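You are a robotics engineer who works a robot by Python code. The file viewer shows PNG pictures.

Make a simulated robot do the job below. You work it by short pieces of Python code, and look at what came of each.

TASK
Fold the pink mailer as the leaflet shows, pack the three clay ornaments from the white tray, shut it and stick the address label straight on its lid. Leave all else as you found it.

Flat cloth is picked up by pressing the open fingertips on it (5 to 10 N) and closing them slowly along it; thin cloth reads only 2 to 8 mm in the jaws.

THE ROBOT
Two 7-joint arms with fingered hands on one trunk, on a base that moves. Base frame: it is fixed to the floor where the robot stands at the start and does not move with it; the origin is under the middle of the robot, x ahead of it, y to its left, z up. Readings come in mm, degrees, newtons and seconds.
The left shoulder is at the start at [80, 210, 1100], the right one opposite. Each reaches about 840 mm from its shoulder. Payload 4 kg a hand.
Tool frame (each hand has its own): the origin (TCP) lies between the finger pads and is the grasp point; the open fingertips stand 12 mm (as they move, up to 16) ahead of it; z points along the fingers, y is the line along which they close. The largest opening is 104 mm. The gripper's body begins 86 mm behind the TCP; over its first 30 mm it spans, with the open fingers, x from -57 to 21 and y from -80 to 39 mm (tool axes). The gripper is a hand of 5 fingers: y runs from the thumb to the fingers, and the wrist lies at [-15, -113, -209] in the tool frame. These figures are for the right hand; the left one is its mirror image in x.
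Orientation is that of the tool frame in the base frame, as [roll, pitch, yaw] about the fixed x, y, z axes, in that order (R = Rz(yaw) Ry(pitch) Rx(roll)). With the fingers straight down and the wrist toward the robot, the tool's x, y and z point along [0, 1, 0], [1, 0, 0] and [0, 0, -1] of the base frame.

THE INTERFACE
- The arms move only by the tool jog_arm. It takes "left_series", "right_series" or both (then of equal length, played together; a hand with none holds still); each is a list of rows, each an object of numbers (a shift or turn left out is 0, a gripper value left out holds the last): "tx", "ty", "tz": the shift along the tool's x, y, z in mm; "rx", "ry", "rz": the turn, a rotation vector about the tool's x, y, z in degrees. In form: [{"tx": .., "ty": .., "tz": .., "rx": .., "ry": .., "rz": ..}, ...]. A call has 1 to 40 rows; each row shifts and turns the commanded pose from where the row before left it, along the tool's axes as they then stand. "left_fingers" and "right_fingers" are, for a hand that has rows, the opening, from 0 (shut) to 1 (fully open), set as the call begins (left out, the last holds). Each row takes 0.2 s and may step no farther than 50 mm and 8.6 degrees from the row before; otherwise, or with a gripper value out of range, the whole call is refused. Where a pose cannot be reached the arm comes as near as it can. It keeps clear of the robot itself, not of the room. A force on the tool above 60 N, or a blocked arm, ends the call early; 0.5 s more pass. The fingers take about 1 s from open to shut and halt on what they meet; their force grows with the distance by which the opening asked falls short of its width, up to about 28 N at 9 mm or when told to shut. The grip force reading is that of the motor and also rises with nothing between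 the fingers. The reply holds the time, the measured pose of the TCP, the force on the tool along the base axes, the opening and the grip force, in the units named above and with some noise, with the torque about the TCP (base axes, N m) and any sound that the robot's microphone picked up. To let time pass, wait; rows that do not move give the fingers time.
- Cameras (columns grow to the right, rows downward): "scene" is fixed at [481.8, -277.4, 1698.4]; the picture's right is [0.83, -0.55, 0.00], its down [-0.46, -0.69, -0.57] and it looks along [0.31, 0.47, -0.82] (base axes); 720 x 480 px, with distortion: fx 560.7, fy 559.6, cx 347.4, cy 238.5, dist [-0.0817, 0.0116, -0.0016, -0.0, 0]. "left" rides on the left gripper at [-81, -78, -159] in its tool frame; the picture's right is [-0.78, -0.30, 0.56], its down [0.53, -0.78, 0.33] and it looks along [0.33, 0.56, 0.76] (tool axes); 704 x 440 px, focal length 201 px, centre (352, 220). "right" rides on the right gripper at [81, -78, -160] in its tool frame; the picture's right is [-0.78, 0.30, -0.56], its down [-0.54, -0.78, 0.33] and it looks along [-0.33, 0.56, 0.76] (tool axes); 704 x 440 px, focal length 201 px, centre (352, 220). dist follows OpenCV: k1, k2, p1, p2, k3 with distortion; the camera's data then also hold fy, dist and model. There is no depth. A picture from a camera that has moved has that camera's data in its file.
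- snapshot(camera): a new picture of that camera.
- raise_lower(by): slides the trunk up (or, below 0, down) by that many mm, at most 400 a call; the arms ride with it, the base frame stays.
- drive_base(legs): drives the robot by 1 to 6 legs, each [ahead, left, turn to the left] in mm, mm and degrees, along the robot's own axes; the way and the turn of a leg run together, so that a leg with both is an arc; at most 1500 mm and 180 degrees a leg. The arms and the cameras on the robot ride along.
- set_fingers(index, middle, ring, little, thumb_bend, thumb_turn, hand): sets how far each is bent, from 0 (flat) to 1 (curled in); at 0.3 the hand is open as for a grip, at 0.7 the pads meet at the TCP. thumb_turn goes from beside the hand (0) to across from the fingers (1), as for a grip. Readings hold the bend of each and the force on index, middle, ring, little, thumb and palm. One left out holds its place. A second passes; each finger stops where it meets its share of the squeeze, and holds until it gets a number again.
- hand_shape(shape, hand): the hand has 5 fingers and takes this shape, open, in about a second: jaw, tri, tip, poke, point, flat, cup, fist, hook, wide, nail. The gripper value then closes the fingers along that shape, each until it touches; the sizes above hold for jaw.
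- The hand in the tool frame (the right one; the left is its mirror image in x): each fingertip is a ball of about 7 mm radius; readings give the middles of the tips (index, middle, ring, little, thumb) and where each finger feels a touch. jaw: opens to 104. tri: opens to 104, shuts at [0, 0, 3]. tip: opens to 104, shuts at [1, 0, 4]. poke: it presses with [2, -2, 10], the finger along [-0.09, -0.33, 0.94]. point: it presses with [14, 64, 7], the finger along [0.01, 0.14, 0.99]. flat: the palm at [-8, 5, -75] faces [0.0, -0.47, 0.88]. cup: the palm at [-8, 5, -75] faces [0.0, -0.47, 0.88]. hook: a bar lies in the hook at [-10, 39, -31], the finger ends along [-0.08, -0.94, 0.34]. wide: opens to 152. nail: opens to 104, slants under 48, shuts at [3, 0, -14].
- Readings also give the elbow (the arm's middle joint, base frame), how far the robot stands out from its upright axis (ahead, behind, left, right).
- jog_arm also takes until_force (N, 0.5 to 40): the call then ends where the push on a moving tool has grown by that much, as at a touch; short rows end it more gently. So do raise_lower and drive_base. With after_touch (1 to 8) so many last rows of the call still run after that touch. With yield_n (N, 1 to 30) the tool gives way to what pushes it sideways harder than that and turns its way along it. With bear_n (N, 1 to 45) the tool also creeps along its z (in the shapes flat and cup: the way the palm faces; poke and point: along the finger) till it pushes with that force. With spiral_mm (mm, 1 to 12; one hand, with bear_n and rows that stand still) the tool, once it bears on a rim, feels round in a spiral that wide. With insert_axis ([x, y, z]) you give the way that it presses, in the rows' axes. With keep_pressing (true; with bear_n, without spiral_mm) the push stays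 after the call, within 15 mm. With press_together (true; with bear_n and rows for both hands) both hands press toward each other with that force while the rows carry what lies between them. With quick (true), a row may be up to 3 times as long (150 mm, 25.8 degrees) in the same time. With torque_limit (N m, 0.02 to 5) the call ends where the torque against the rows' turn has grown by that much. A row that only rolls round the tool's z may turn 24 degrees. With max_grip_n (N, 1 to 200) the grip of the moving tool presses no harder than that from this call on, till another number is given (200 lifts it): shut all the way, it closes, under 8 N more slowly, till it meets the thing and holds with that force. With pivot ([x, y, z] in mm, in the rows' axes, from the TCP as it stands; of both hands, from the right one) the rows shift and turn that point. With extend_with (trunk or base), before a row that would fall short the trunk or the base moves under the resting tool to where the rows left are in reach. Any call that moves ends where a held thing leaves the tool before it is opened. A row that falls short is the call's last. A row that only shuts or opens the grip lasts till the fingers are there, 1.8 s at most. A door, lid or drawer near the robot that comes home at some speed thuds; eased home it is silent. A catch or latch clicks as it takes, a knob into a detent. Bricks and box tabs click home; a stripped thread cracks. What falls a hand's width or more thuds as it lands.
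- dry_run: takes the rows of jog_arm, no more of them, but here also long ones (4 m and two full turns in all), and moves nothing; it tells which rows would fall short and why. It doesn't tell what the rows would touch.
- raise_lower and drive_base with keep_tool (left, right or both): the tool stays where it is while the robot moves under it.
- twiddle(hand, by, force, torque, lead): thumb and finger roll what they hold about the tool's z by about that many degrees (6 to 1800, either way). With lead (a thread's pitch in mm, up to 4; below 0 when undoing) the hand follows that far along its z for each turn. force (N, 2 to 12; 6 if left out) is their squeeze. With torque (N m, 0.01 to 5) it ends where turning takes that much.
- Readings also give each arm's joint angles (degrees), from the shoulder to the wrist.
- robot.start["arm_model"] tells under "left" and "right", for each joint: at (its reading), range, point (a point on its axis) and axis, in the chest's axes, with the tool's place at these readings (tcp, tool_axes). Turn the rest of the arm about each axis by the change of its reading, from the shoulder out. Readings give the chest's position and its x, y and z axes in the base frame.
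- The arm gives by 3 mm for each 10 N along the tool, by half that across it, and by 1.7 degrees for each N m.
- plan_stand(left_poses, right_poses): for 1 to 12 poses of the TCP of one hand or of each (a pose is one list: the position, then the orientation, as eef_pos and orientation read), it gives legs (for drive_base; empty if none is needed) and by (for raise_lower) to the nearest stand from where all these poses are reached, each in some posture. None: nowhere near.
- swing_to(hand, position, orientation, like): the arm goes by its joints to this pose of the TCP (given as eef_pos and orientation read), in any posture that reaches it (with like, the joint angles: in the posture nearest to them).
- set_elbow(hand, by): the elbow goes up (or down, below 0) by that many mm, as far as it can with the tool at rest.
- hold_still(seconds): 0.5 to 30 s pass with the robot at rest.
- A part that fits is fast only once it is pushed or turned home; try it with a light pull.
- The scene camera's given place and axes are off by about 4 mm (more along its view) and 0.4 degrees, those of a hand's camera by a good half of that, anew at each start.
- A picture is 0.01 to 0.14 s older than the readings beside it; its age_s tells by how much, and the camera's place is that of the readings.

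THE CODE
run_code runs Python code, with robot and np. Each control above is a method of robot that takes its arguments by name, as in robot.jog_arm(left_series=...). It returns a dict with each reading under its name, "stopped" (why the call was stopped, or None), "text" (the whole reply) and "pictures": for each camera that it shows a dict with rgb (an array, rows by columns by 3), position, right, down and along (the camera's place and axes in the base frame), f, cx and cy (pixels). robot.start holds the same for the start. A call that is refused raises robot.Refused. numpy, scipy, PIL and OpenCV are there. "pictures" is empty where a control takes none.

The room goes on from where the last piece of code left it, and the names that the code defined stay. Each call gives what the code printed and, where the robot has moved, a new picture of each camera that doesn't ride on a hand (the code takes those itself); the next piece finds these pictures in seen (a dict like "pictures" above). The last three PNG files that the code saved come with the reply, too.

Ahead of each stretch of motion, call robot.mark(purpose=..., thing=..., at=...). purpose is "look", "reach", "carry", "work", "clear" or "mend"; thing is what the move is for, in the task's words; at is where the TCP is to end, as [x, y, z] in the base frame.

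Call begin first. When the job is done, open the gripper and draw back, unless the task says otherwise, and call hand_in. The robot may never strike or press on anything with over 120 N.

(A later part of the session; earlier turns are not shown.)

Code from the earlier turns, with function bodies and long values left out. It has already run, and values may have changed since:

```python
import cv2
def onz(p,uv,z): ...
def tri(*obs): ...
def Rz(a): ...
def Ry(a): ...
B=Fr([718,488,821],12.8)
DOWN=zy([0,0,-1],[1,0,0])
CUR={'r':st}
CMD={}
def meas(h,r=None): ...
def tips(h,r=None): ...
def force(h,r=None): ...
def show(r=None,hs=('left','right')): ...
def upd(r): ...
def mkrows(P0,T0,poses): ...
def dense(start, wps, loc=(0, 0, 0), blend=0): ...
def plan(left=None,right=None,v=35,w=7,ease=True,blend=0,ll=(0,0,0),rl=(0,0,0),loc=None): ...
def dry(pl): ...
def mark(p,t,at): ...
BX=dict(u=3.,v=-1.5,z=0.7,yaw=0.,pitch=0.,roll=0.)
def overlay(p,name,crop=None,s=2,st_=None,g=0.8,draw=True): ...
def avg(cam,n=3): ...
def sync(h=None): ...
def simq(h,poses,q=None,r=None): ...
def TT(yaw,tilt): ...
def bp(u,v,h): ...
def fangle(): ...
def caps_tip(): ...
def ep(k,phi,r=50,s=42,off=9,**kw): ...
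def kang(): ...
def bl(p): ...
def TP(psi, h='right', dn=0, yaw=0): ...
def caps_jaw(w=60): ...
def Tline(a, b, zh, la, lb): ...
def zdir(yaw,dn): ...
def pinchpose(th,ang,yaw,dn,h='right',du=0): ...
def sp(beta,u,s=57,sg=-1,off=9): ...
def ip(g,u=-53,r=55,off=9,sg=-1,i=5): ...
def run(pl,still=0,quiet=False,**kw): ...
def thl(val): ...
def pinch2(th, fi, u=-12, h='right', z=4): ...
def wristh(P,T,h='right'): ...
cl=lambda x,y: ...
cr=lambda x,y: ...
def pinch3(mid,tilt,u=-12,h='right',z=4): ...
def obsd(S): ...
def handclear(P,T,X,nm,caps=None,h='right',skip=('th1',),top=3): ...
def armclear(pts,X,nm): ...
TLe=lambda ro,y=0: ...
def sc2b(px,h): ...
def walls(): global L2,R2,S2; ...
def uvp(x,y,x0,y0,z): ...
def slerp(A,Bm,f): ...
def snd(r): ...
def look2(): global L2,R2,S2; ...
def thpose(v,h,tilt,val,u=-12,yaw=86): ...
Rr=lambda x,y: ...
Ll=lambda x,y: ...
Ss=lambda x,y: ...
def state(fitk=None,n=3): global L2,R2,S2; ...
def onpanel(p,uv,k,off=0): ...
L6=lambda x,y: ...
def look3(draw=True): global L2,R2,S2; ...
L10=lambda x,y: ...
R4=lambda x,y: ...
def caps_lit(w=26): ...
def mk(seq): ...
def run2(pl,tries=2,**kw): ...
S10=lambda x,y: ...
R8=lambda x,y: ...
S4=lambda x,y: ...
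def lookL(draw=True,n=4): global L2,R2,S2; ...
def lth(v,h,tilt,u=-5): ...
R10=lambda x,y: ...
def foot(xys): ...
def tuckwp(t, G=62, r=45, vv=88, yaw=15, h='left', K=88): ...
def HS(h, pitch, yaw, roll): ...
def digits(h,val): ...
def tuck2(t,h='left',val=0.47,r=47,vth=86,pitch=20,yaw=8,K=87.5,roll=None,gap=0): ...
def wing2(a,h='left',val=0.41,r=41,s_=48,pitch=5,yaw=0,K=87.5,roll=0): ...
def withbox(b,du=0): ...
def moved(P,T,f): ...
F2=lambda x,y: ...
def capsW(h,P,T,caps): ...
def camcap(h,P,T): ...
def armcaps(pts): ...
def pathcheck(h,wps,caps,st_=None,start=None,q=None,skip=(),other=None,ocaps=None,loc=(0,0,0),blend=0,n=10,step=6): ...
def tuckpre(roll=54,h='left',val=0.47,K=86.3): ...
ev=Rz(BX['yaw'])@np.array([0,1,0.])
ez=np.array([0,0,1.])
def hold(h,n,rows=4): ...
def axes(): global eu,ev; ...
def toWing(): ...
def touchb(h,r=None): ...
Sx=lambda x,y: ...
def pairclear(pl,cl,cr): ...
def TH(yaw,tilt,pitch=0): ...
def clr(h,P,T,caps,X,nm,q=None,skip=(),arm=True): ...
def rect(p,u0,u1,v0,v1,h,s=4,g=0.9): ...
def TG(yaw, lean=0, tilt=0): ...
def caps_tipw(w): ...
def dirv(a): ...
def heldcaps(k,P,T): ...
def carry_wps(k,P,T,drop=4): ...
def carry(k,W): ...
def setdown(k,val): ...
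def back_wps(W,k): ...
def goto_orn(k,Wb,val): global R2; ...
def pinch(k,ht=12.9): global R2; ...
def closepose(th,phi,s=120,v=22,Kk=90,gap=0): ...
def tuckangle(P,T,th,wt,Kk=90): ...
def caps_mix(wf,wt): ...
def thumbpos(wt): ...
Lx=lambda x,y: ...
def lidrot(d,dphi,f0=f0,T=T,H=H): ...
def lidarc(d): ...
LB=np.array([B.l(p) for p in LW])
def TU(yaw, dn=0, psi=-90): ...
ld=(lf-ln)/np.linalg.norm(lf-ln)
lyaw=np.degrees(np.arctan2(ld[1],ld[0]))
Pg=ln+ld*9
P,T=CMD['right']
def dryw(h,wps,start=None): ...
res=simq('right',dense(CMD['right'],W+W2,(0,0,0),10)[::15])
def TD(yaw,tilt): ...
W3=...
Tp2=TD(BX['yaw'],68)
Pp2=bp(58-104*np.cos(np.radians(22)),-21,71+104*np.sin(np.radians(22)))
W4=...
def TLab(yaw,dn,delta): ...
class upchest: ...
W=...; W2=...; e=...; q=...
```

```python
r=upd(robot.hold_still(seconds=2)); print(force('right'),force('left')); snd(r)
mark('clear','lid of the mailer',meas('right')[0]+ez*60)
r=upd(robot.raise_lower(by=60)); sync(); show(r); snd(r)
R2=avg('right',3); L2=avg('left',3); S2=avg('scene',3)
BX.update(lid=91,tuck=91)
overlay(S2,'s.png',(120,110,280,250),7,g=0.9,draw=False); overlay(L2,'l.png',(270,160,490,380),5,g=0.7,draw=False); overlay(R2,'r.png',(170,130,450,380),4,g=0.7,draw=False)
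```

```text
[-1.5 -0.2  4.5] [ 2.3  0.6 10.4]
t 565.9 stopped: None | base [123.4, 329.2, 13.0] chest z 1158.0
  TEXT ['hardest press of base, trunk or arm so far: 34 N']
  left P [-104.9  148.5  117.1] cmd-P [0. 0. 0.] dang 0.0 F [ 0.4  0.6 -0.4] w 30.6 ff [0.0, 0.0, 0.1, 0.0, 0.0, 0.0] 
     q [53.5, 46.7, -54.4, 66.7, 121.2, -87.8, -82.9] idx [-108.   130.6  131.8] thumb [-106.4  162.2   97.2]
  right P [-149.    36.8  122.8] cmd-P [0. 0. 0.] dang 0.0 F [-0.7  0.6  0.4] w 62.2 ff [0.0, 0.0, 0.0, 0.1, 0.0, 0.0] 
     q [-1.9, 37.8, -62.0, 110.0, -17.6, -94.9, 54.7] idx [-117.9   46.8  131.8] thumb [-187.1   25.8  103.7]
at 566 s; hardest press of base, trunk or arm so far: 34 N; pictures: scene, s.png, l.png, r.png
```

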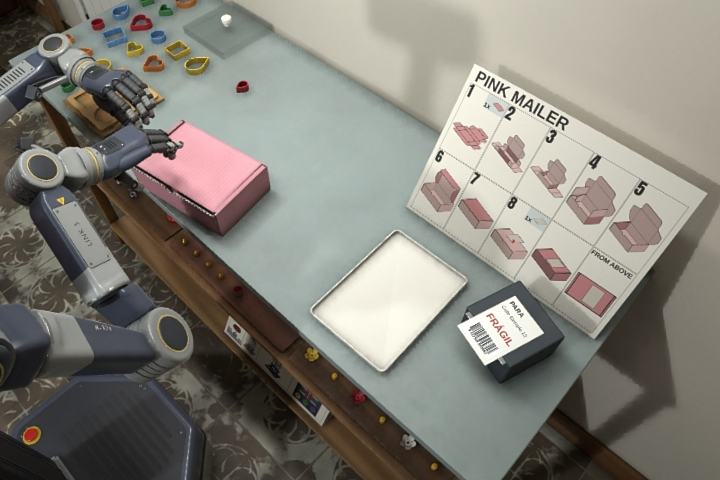

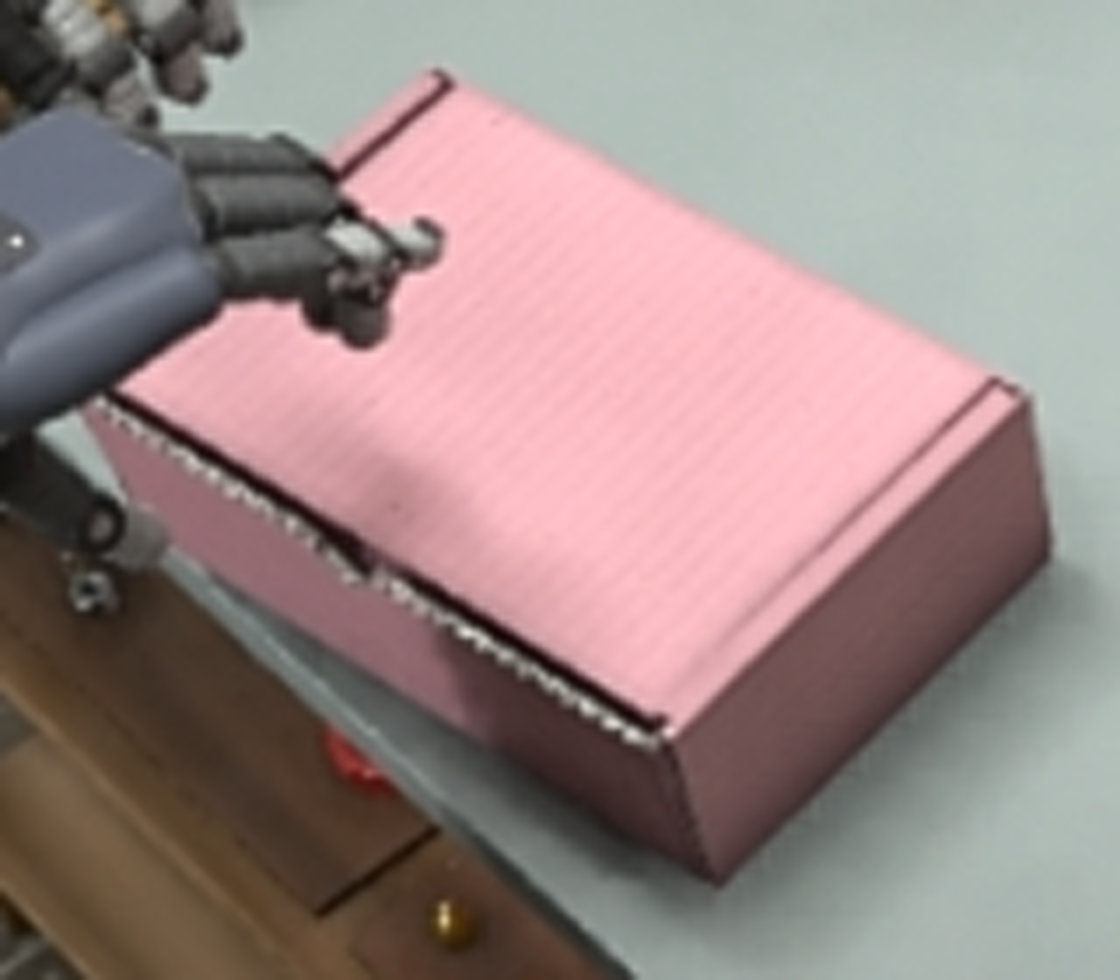

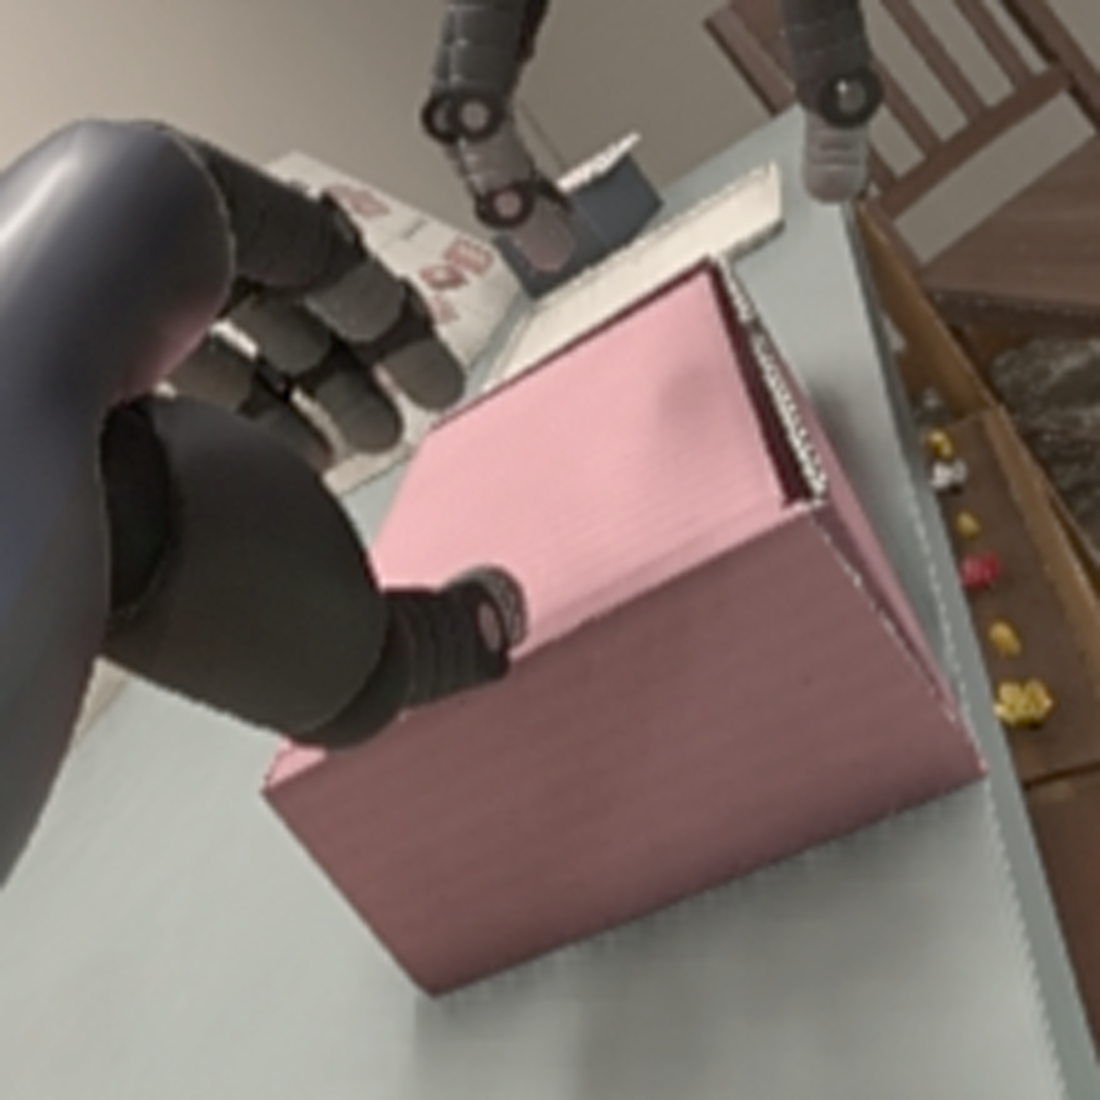

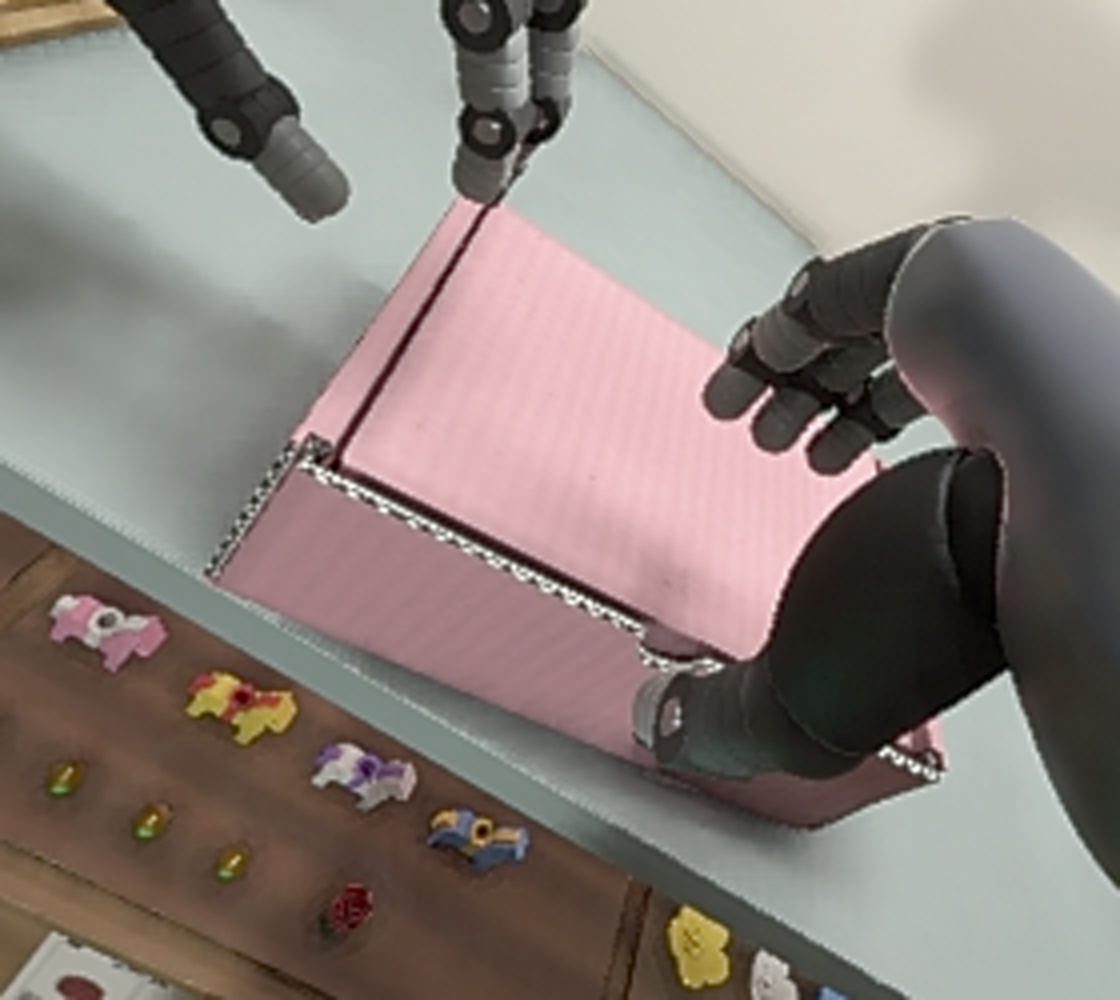

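```python
DL=35; P,T=CMD['right']
LB=LB+[1.0,-2.0,0]; ln=(LB[0]+LB[1])/2
Tg=TLab(lyaw,-1.5,DL); zd=Tg[:,2]; TIPC=np.array([0,0,3.4]); Pg=ln+ld*12-Tg@TIPC
W=[(np.array([-115,-90,165.]),slerp(T,TU(10,35,20),0.5)),(np.array([-70,-250,170.]),TU(10,35,20)),(np.array([-55,-430,145.]),TU(lyaw+DL,20,-40)),(Pg-zd*62+ez*20+ev*12,TU(lyaw+DL,4,-85)),(Pg-zd*42,Tg)]
q=pathcheck('right',W,caps_tipw(40),blend=20,n=6,ocaps=caps_jaw(23))
Tp=TLab(BX['yaw'],20,DL); Pp=bp(58-101*np.cos(np.radians(20)),-21,71+101*np.sin(np.radians(20)))-Tp@TIPC
W2=[(Pg,Tg),(Pg-ld*25+ez*25,Tg),(np.array([-40,-420,130.]),TLab(-12,5,DL)),(np.array([-90,-150,135.]),TLab(3,14,DL)),(Pp+ez*22,Tp),(Pp,Tp)]
q=pathcheck('right',W2,caps_tipw(8),start=W[-1],q=q,blend=20,n=6,ocaps=caps_jaw(23))
dryw('right',W+W2)
pl=plan(right=W,v=34,w=7,blend=20); print(len(pl['right'])); dry(pl)
```

```text
[-149.   37.  123.] [ -2.  38. -62. 110. -17. -95.  55.] e0 th1-F 40
[-119.  -73.  159.] [ 14.  25. -61. 121. -33. -89.  69.] e0 th1-F 58
[ -88. -188.  168.] [ 28.  14. -54. 123. -38. -76.  83.] e0 th1-oR 88
[ -56. -416.  147.] [ 45.  25. -23. 109.   8. -80. 111.] e0 cur-tray 99
[ -59. -519.  117.] [ 53.  34. -10.  88.  33. -83. 112.] e0 ix1-disp 62
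[ -42. -606.   71.] [ 56.  47.   1.  51.  51. -80. 106.] e0 ix3-tab 18
[ -10. -593.   78.] [ 52.  49.   1.  49.  50. -77. 109.] e0 ix1-disp 14
[ -29. -546.  105.] [ 51.  43.  -1.  66.  49. -85. 118.] e0 ix1-disp 42
[ -39. -429.  128.] [ 45.  35.  -5.  87.  46. -94. 134.] e0 ix3-tray 78
[ -60. -311.  132.] [ 37.  29. -10. 102.  44. -99. 146.] e0 ix3-tray 85
[-95. -92. 132.] [  15.   28.  -23.  111.   36. -100.  172.] e0 ix2-oR 38
[-103.   -7.  106.] [-16.  27.  -2. 105.  23. -99. 171.] e0 ix3-F 11
every row is in reach
right fingertips at the last pose, as now bent (base frame): [[615.0, 454.0, 893.0], [602.0, 464.0, 897.0], [587.0, 470.0, 901.0], [557.0, 460.0, 887.0], [629.0, 469.0, 968.0]]
28
every row is in reach
right fingertips at the last pose, as now bent (base frame): [[819.0, -116.0, 859.0], [811.0, -101.0, 859.0], [799.0, -89.0, 858.0], [776.0, -84.0, 834.0], [809.0, -106.0, 935.0]]
at 566 s; hardest press of base, trunk or arm so far: 34 N; pictures: scene
```

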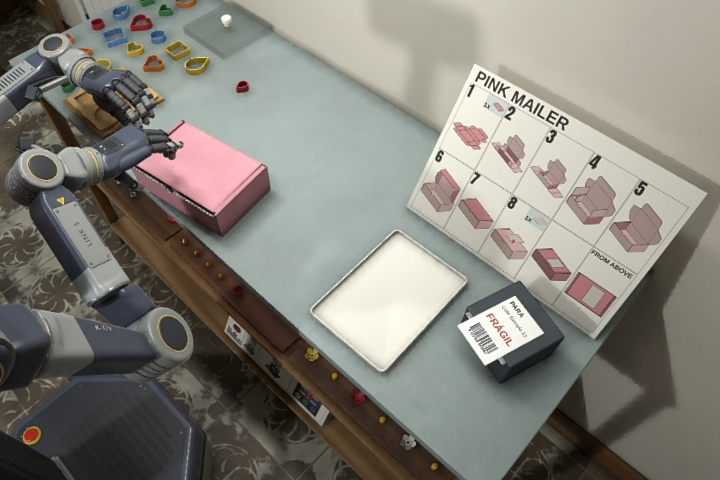

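```python
overlay(L2,'l.png',(380,100,704,360),4,draw=False,g=0.7)
for name,uv,z in (('scene chair corner',(650,392),450),('scene chair',(700,400),450),('scene chair back',(650,392),850)):
    print(name,B.l(onz(S2,np.array(uv,float),z)).round(0))
```

```text
scene chair corner [ 400. -917. -371.]
scene chair [  464. -1018.  -371.]
scene chair back [ 143. -846.   29.]
at 566 s; hardest press of base, trunk or arm so far: 34 N; pictures: l.png
```

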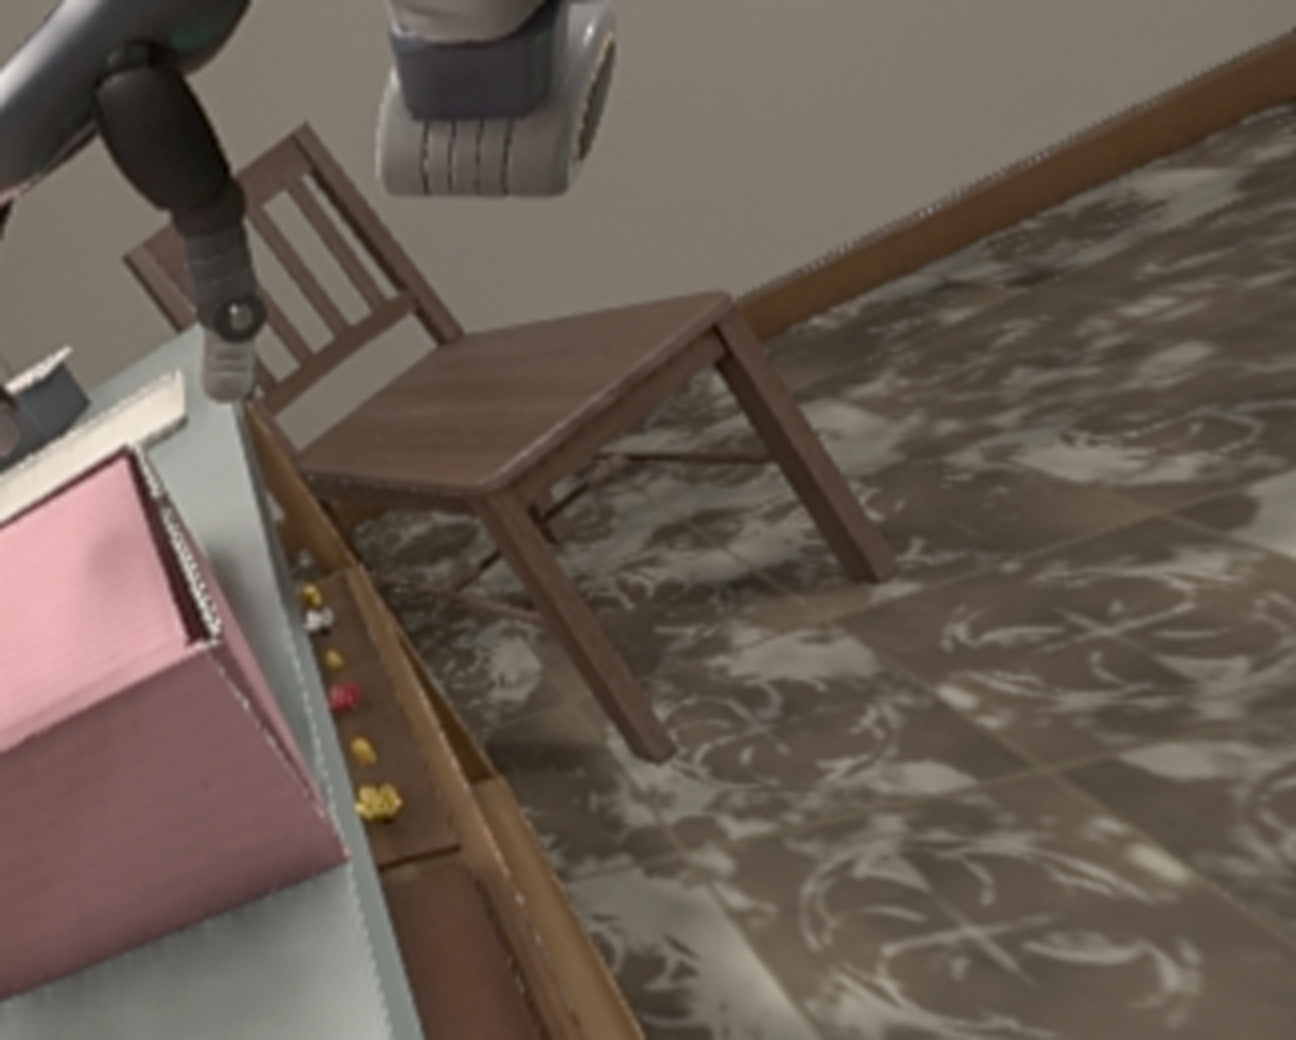

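```python
c=[B.l(onz(L2,uvp(x,y,380,100,4),0)) for x,y in ((660,762),(878,582))]; print(np.round(c))
back=B.l(onz(L2,uvp(300,465,380,100,4),450)); back2=B.l(onz(L2,uvp(462,338,380,100,4),450)); print(back.round(0),back2.round(0))
ok=max(back[1],back2[1])<-880
if ok:
    mark('reach','address label',Pg)
    r=run2(pl,right_fingers=0.3,max_grip_n=200); snd(r); print(np.array(r['right_fingertips']))
    R2=avg('right',6); S2=avg('scene',6); overlay(R2,'r.png',draw=False); overlay(S2,'s.png',(400,220,640,420),5,draw=False,g=1)
```

```text
[[ -306.  -809.  -821.]
 [ -642. -1007.  -821.]]
[ -123. -1165.  -371.] [ -447. -1368.  -371.]
t 572.0 stopped: None | base [123.4, 329.2, 13.0] chest z 1158.8
  TEXT ["right joints allow a turn about the tool's z of: [40.0, -70.0]", 'hardest press of base, trunk or arm so far: 34 N']
  right P [ -41.1 -605.3   71.2] cmd-P [-0.8 -0.9  0.2] dang 0.3 F [-1.1  0.3 -1.5] w 30.3 ff [0.0, 0.0, 0.1, 0.1, 0.0, 0.0] 
     q [55.6, 47.0, 1.3, 51.2, 50.6, -80.3, 106.3] idx [ -36.3 -604.2   48.3] thumb [ -39.2 -604.5   94.1]
[[ -0.1  23.    4.5]
 [ -8.6  -4.  -46.7]
 [-24.   -6.5 -56.7]
 [-35.6  -7.2 -61.7]
 [  0.1 -22.9   2.6]]
at 572 s; hardest press of base, trunk or arm so far: 34 N; pictures: scene, r.png, s.png
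```

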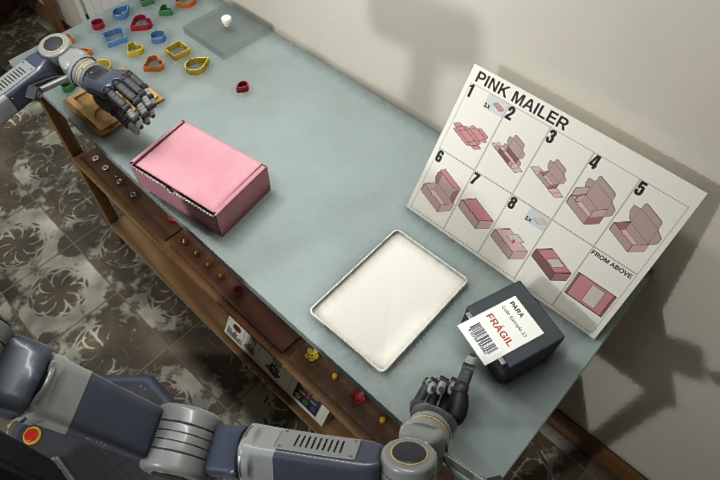

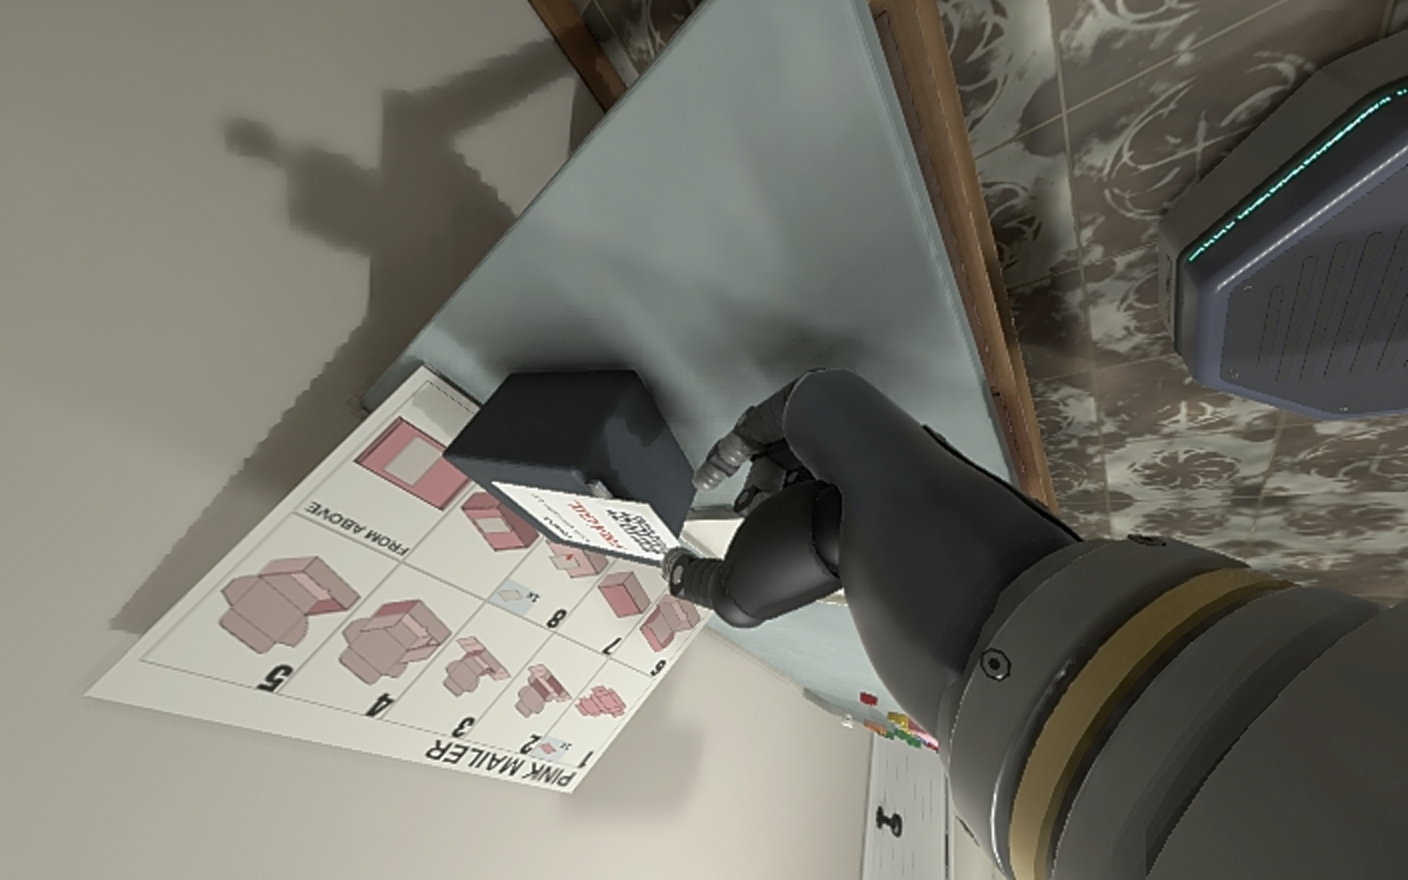

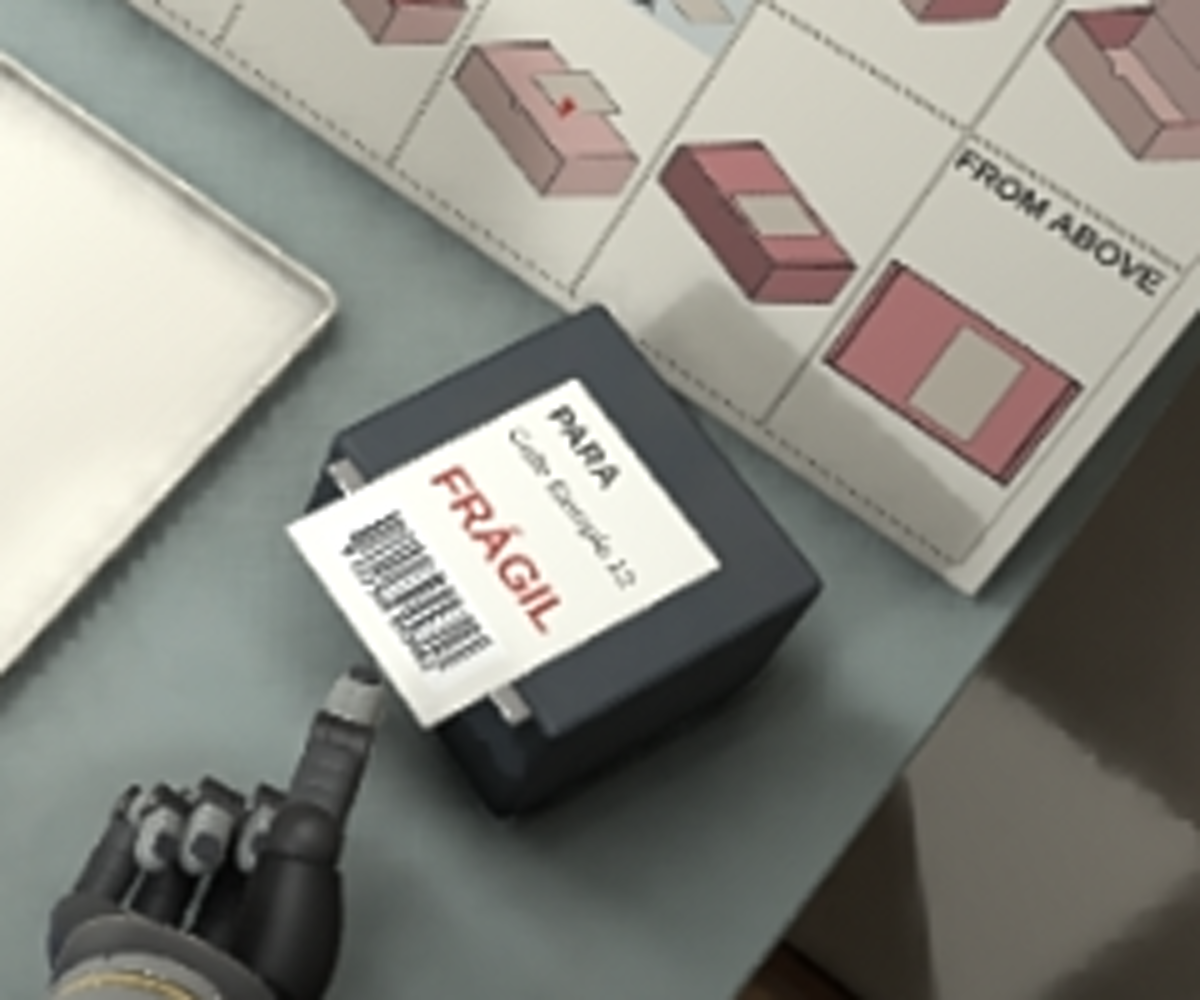

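```python
overlay(R2,'r.png',(210,170,390,310),7,draw=False,g=0.7)
Sd=lambda x,y: uvp(x,y,400,220,5)
for n,a,b in (('near right',(648,503),(425,728)),('far right',(491,482),(720,565)),('far left',(556,538),(575,378))):
    X_,res=tri((R2,F2(*a)),(S2,Sd(*b))); print(n,B.l(X_).round(1),res)
print('near left',B.l(onz(S2,Sd(286,527),893)).round(1)); print(LB.round(1))
print(B.l(onz(S2,Sd(358,686),B.w(tips('right')[4])[2])).round(1),tips('right')[4])
```

```text
near right [ -23.5 -625.3   74.2] [np.float64(1.2), np.float64(1.2)]
far right [  85.3 -661.7   75.3] [np.float64(1.3), np.float64(1.3)]
far left [ 110.4 -591.7   76.4] [np.float64(1.0), np.float64(1.0)]
near left [   3.5 -553.3   72. ]
[[   2.8 -553.1   72.2]
 [ -22.2 -626.3   71.9]
 [  84.8 -662.5   75.4]
 [ 110.  -589.9   75.1]]
[ -34.9 -605.2   94.1] [ -39.2 -604.5   94.1]
at 572 s; hardest press of base, trunk or arm so far: 34 N; pictures: r.png
```

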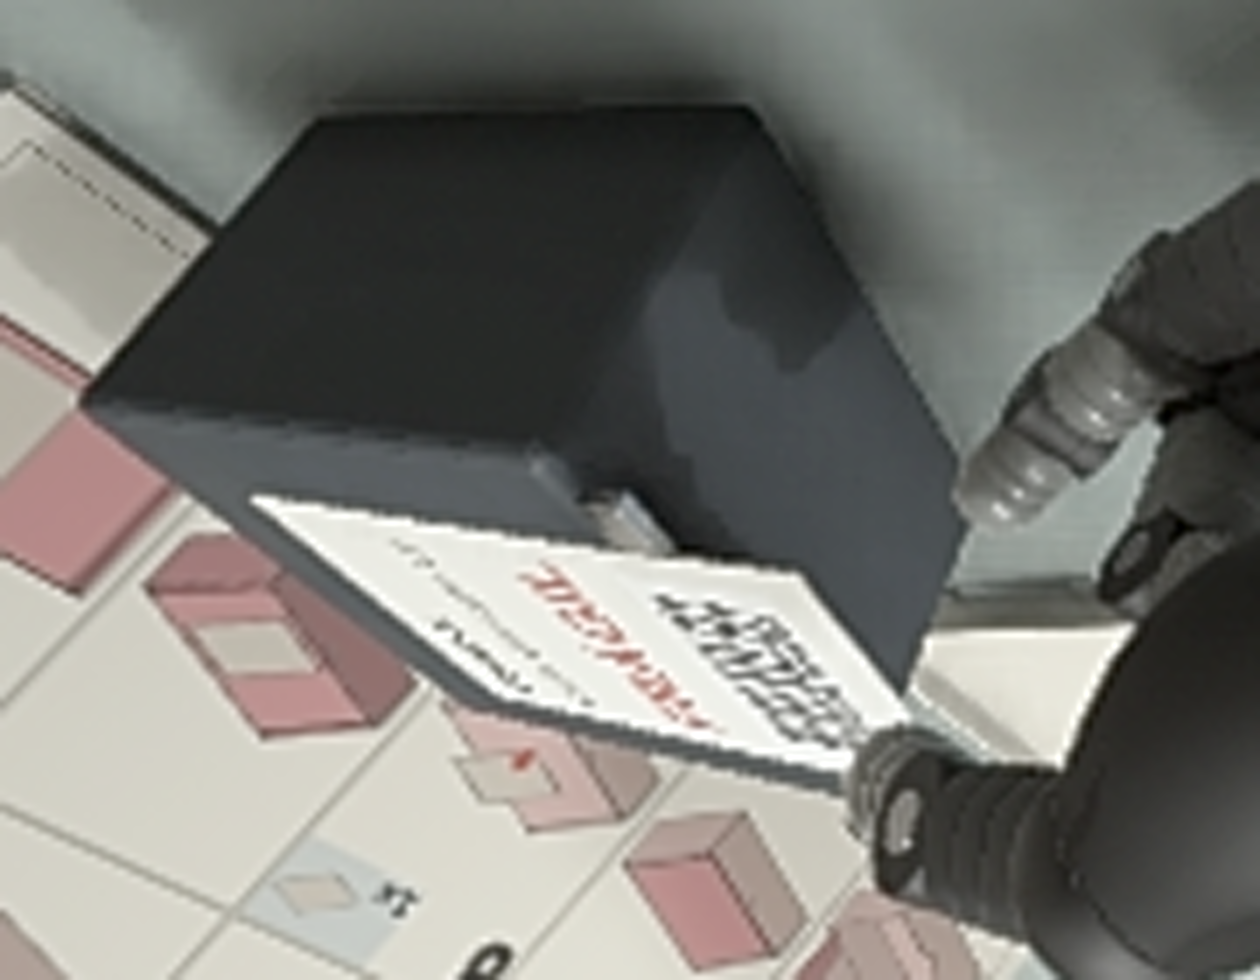

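```python
ln=np.array([-10.5,-589.5,74.3]); ld=np.array([108.4,-37.2,1.4]); ld/=np.linalg.norm(ld); lyaw=np.degrees(np.arctan2(ld[1],ld[0])); print(lyaw)
Tg=TLab(lyaw,-0.7,DL); Tg=cv2.Rodrigues(Rz(lyaw+DL)@np.array([0,1,0.])*np.radians(3))[0]@Tg; print(Tg[:,2])
Pg=ln+ld*12-Tg@TIPC
off=CMD['right'][0]-meas('right')[0]
mark('reach','address label',Pg)
r=run2(plan(right=[(Pg+off,Tg)],v=11)); snd(r); t=tips('right')[[0,4]]; print(t.round(1),t.mean(0).round(1),(ln+ld*12).round(1))
R2=avg('right',3); overlay(R2,'r.png',(240,170,420,330),6,draw=False,g=0.7)
```

```text
-18.940858672626156
[ 1.   0.3 -0. ]
t 574.1 stopped: None | base [123.4, 329.2, 13.0] chest z 1158.8
  TEXT ["right joints allow a turn about the tool's z of: [30.0, -70.0]", 'hardest press of base, trunk or arm so far: 34 N']
  right P [  -2.4 -595.3   73.8] cmd-P [-0.7  0.   1. ] dang 0.3 F [ 0.3 -0.1 -0.2] w 30.3 ff [0.0, 0.0, 0.1, 0.0, 0.1, 0.0] 
     q [51.5, 51.7, -0.5, 46.5, 47.0, -77.8, 110.8] idx [   0.9 -594.3   50.6] thumb [   1.  -594.2   96.6]
[[   0.9 -594.3   50.6]
 [   1.  -594.2   96.6]] [   1.  -594.3   73.6] [   0.8 -593.4   74.4]
at 574 s; hardest press of base, trunk or arm so far: 34 N; pictures: scene, r.png
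```

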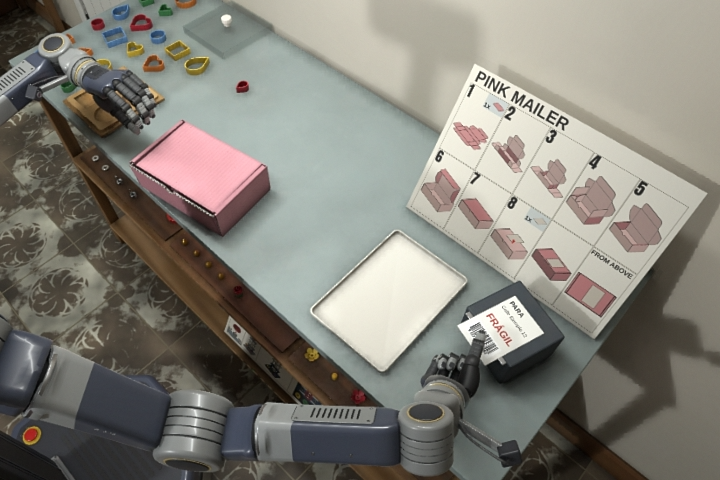

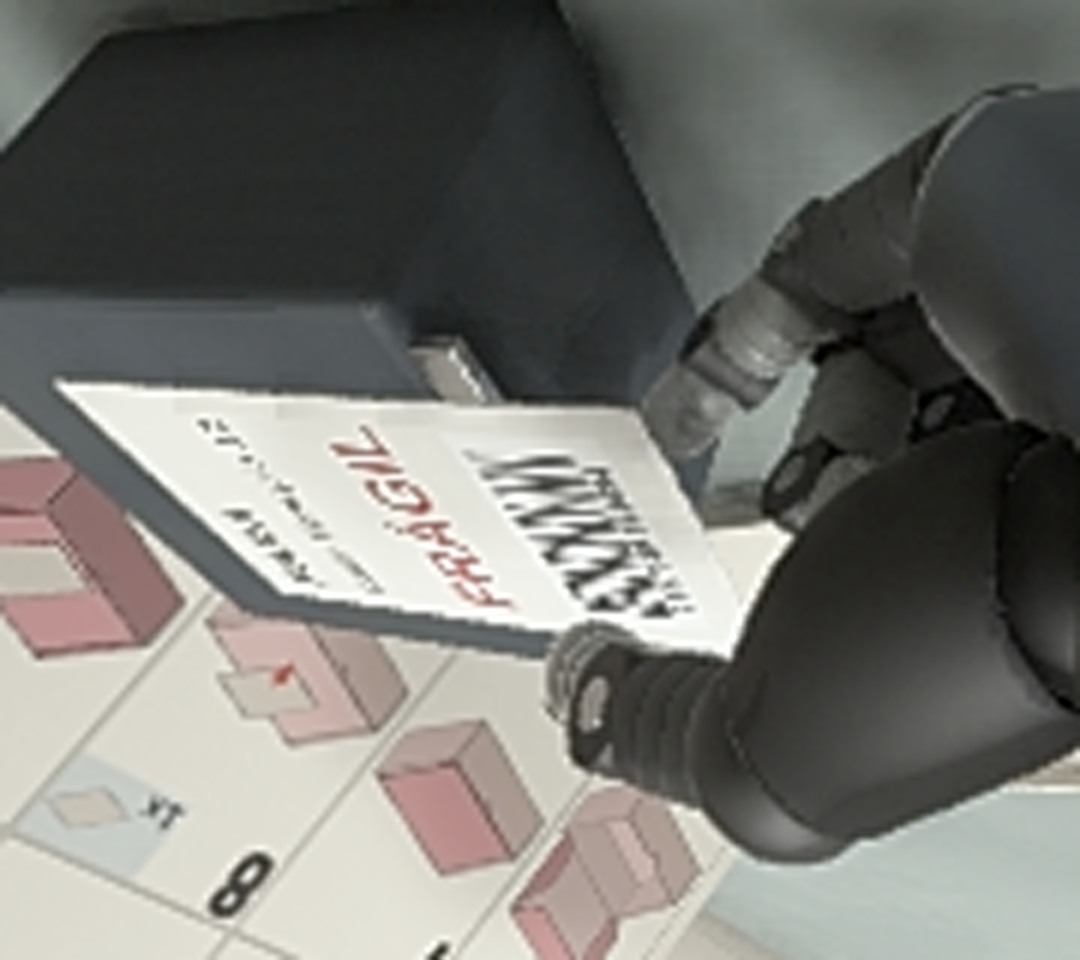

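```python
P,T=CMD['right']
r=run({'right':[(P+np.array([0,0.8,1.0]),T)]},still=3,right_fingers=0.0,max_grip_n=12); snd(r); print(np.array(r['right_fingertips'])[[0,4]],tips('right')[[0,4]].round(1))
R2=avg('right',3); overlay(R2,'r.png',(240,170,420,330),6,draw=False,g=0.7); S2=avg('scene',3); overlay(S2,'s.png',(420,260,580,420),6,draw=False,g=1)
```

```text
t 575.4 stopped: None | base [123.4, 329.2, 13.0] chest z 1158.8
  TEXT ["right joints allow a turn about the tool's z of: [30.0, -70.0]", 'hardest press of base, trunk or arm so far: 34 N']
  right P [  -3.  -593.6   75. ] cmd-P [-0.2 -0.8  0.8] dang 0.1 F [-0.5  0.4 -0.6] w 3.5 ff [0.0, 0.0, 0.0, 0.0, 0.0, 0.0] 
     q [51.6, 51.5, -0.5, 46.9, 47.0, -78.0, 111.0] idx [   1.1 -593.8   67.9] thumb [  -0.3 -592.    86.1]
[[  1.3   6.9   4.2]
 [ -0.7 -11.2   2.5]] [[   1.1 -593.8   67.9]
 [  -0.3 -592.    86.1]]
at 575 s; hardest press of base, trunk or arm so far: 34 N; pictures: scene, r.png, s.png
```

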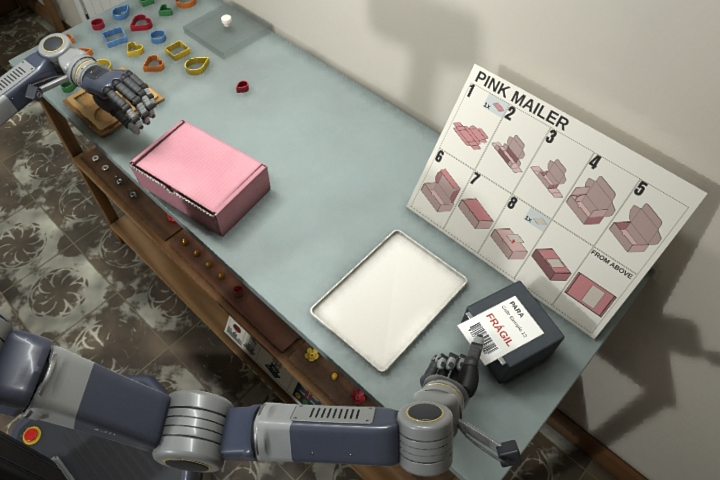

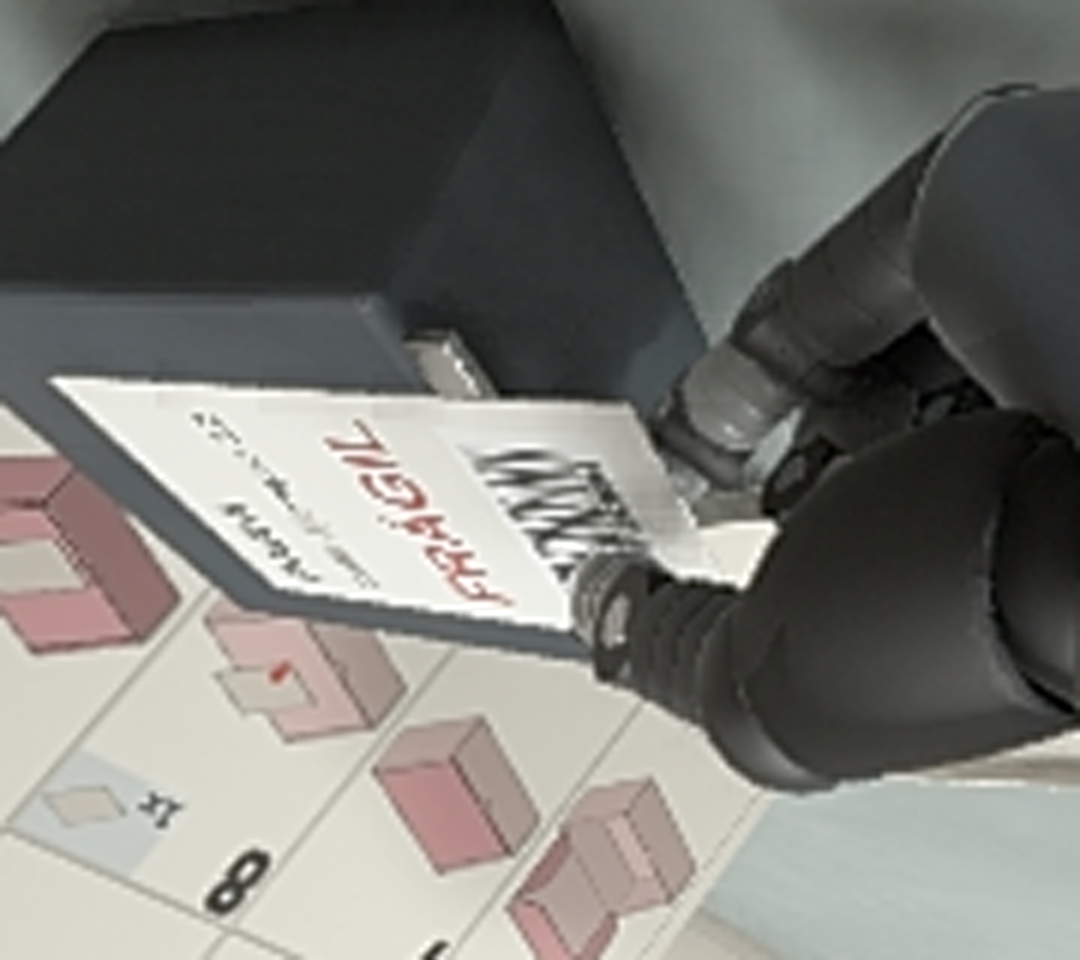

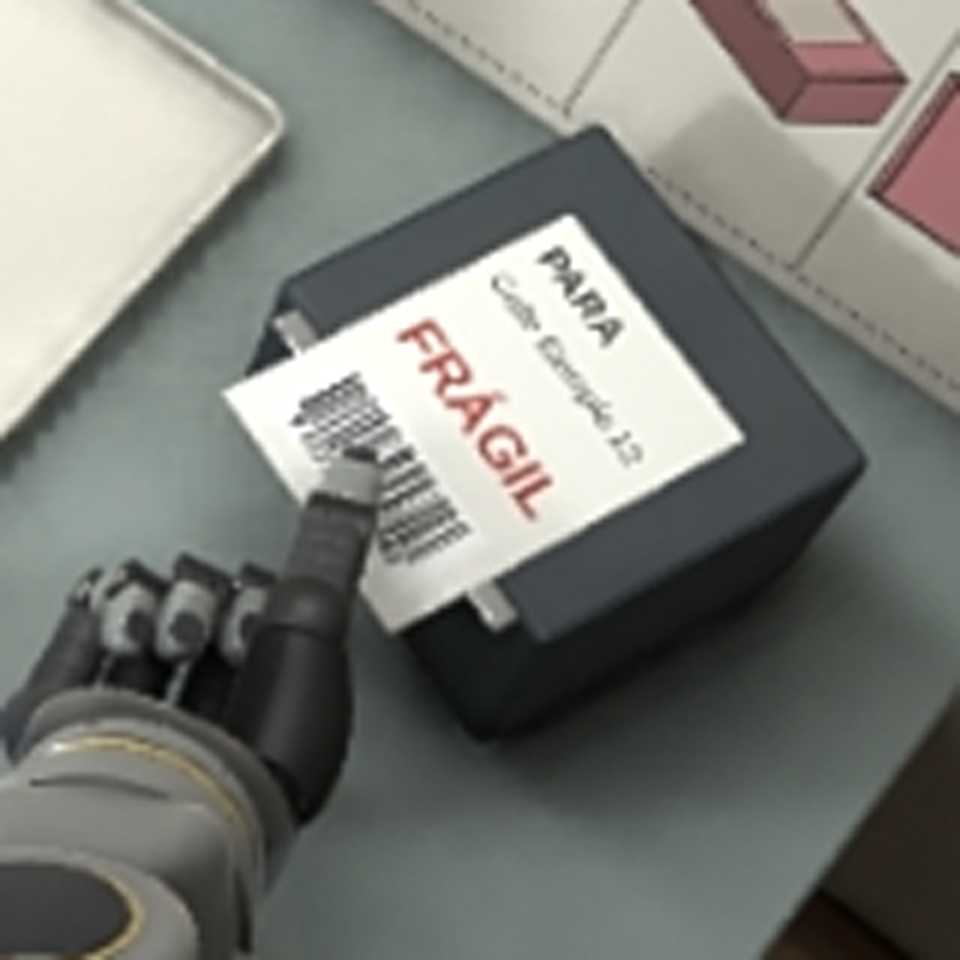

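```python
P,T=CMD['right']
r=run({'right':[(P,T)]},still=3,right_fingers=0.0); snd(r); print(np.array(r['right_fingertips'])[[0,4]],tips('right')[[0,4]].round(1)); print(r['text'])
R2=avg('right',3); overlay(R2,'r.png',(240,170,420,330),6,draw=False,g=0.7)
```

```text
t 576.7 stopped: None | base [123.4, 329.2, 13.0] chest z 1158.8
  TEXT ['right_touch: [[2.1, -2.0, 3.0], -, -, -, [0.7, -3.2, 3.6]]', "right joints allow a turn about the tool's z of: [30.0, -70.0]", 'hardest press of base, trunk or arm so far: 34 N']
  right P [  -2.5 -593.5   75.1] cmd-P [-0.6 -0.9  0.7] dang 0.2 F [ 0.7 -0.4  0.1] w 0.0 ff [11.8, 0.1, 0.0, 0.1, 11.8, 0.0] 
     q [51.5, 51.5, -0.5, 46.9, 47.0, -78.0, 111.0] idx [   2.4 -594.3   72.5] thumb [   0.6 -592.9   82.7]
[[ 2.2  2.4  4.6]
 [ 0.4 -7.7  2.9]] [[   2.4 -594.3   72.5]
 [   0.6 -592.9   82.7]]
t: 576.7
left_eef_pos: [581.7, 609.7, 938.9]
left_orientation: [132.2, 0.2, 20.4]
left_wrist_force: [0.4, 0.0, 0.0]
left_mean force: [-0.01, 0.03, 0.05]
left_ft_torque: [0.0, 0.0, 0.03]
left_width: 30.6
left_finger_force: 0.0
left_shape: jaw
left_bend: [0.58, 0.58, 0.58, 0.58, 0.59, 1.0]
left_finger forces: [0.0, 0.0, 0.0, 0.0, 0.0, 0.1]
left_fingertips: [[-5.6, 22.5, 3.0], [11.4, 22.3, 3.9], [28.6, 23.3, 0.4], [42.6, 25.2, -12.1], [0.4, -24.0, 3.1]]
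left_joint angles: [53.5, 46.7, -54.4, 66.8, 121.1, -87.8, -82.9]
left_elbow: [229.6, 751.7, 944.5]
right_eef_pos: [847.0, -91.3, 896.1]
right_orientation: [-92.4, -0.3, -60.9]
right_wrist_force: [0.8, -0.2, 0.1]
right_mean force: [0.2, 0.23, -0.14]
right_ft_torque: [0.03, 0.02, 0.03]
right_width: 0.0
right_finger_force: 12.4
right_shape: tip
right_bend: [0.7, 0.98, 1.0, 1.0, 0.7, 1.0]
right_finger forces: [11.8, 0.1, 0.0, 0.1, 11.8, 0.0]
right_fingertips: [[2.2, 2.4, 4.6], [-9.0, -3.1, -55.5], [-23.2, -6.8, -63.3], [-36.1, -7.3, -68.5], [0.4, -7.7, 2.9]]
right_touch: [[2.1, -2.0, 3.0], -, -, -, [0.7, -3.2, 3.6]]
right_joint angles: [51.5, 51.5, -0.5, 46.9, 47.0, -78.0, 111.0]
right_elbow: [428.1, 5.5, 956.1]
right joints allow a turn about the tool's z of: [30.0, -70.0]
trunk travel left (down, up): [-533.0, 307.0]
robot x, y, heading: [123.4, 329.2, 13.0]
stands out: [621.0, 270.0, 454.0, 668.0]
chest position: [131.6, 329.8, 1158.8]
chest axes: [[0.9743, 0.2251, -0.0028], [-0.2251, 0.9743, 0.0005], [0.0028, 0.0002, 1.0]]
hardest press of base, trunk or arm so far: 34 N
at 577 s; hardest press of base, trunk or arm so far: 34 N; pictures: scene, r.png
```

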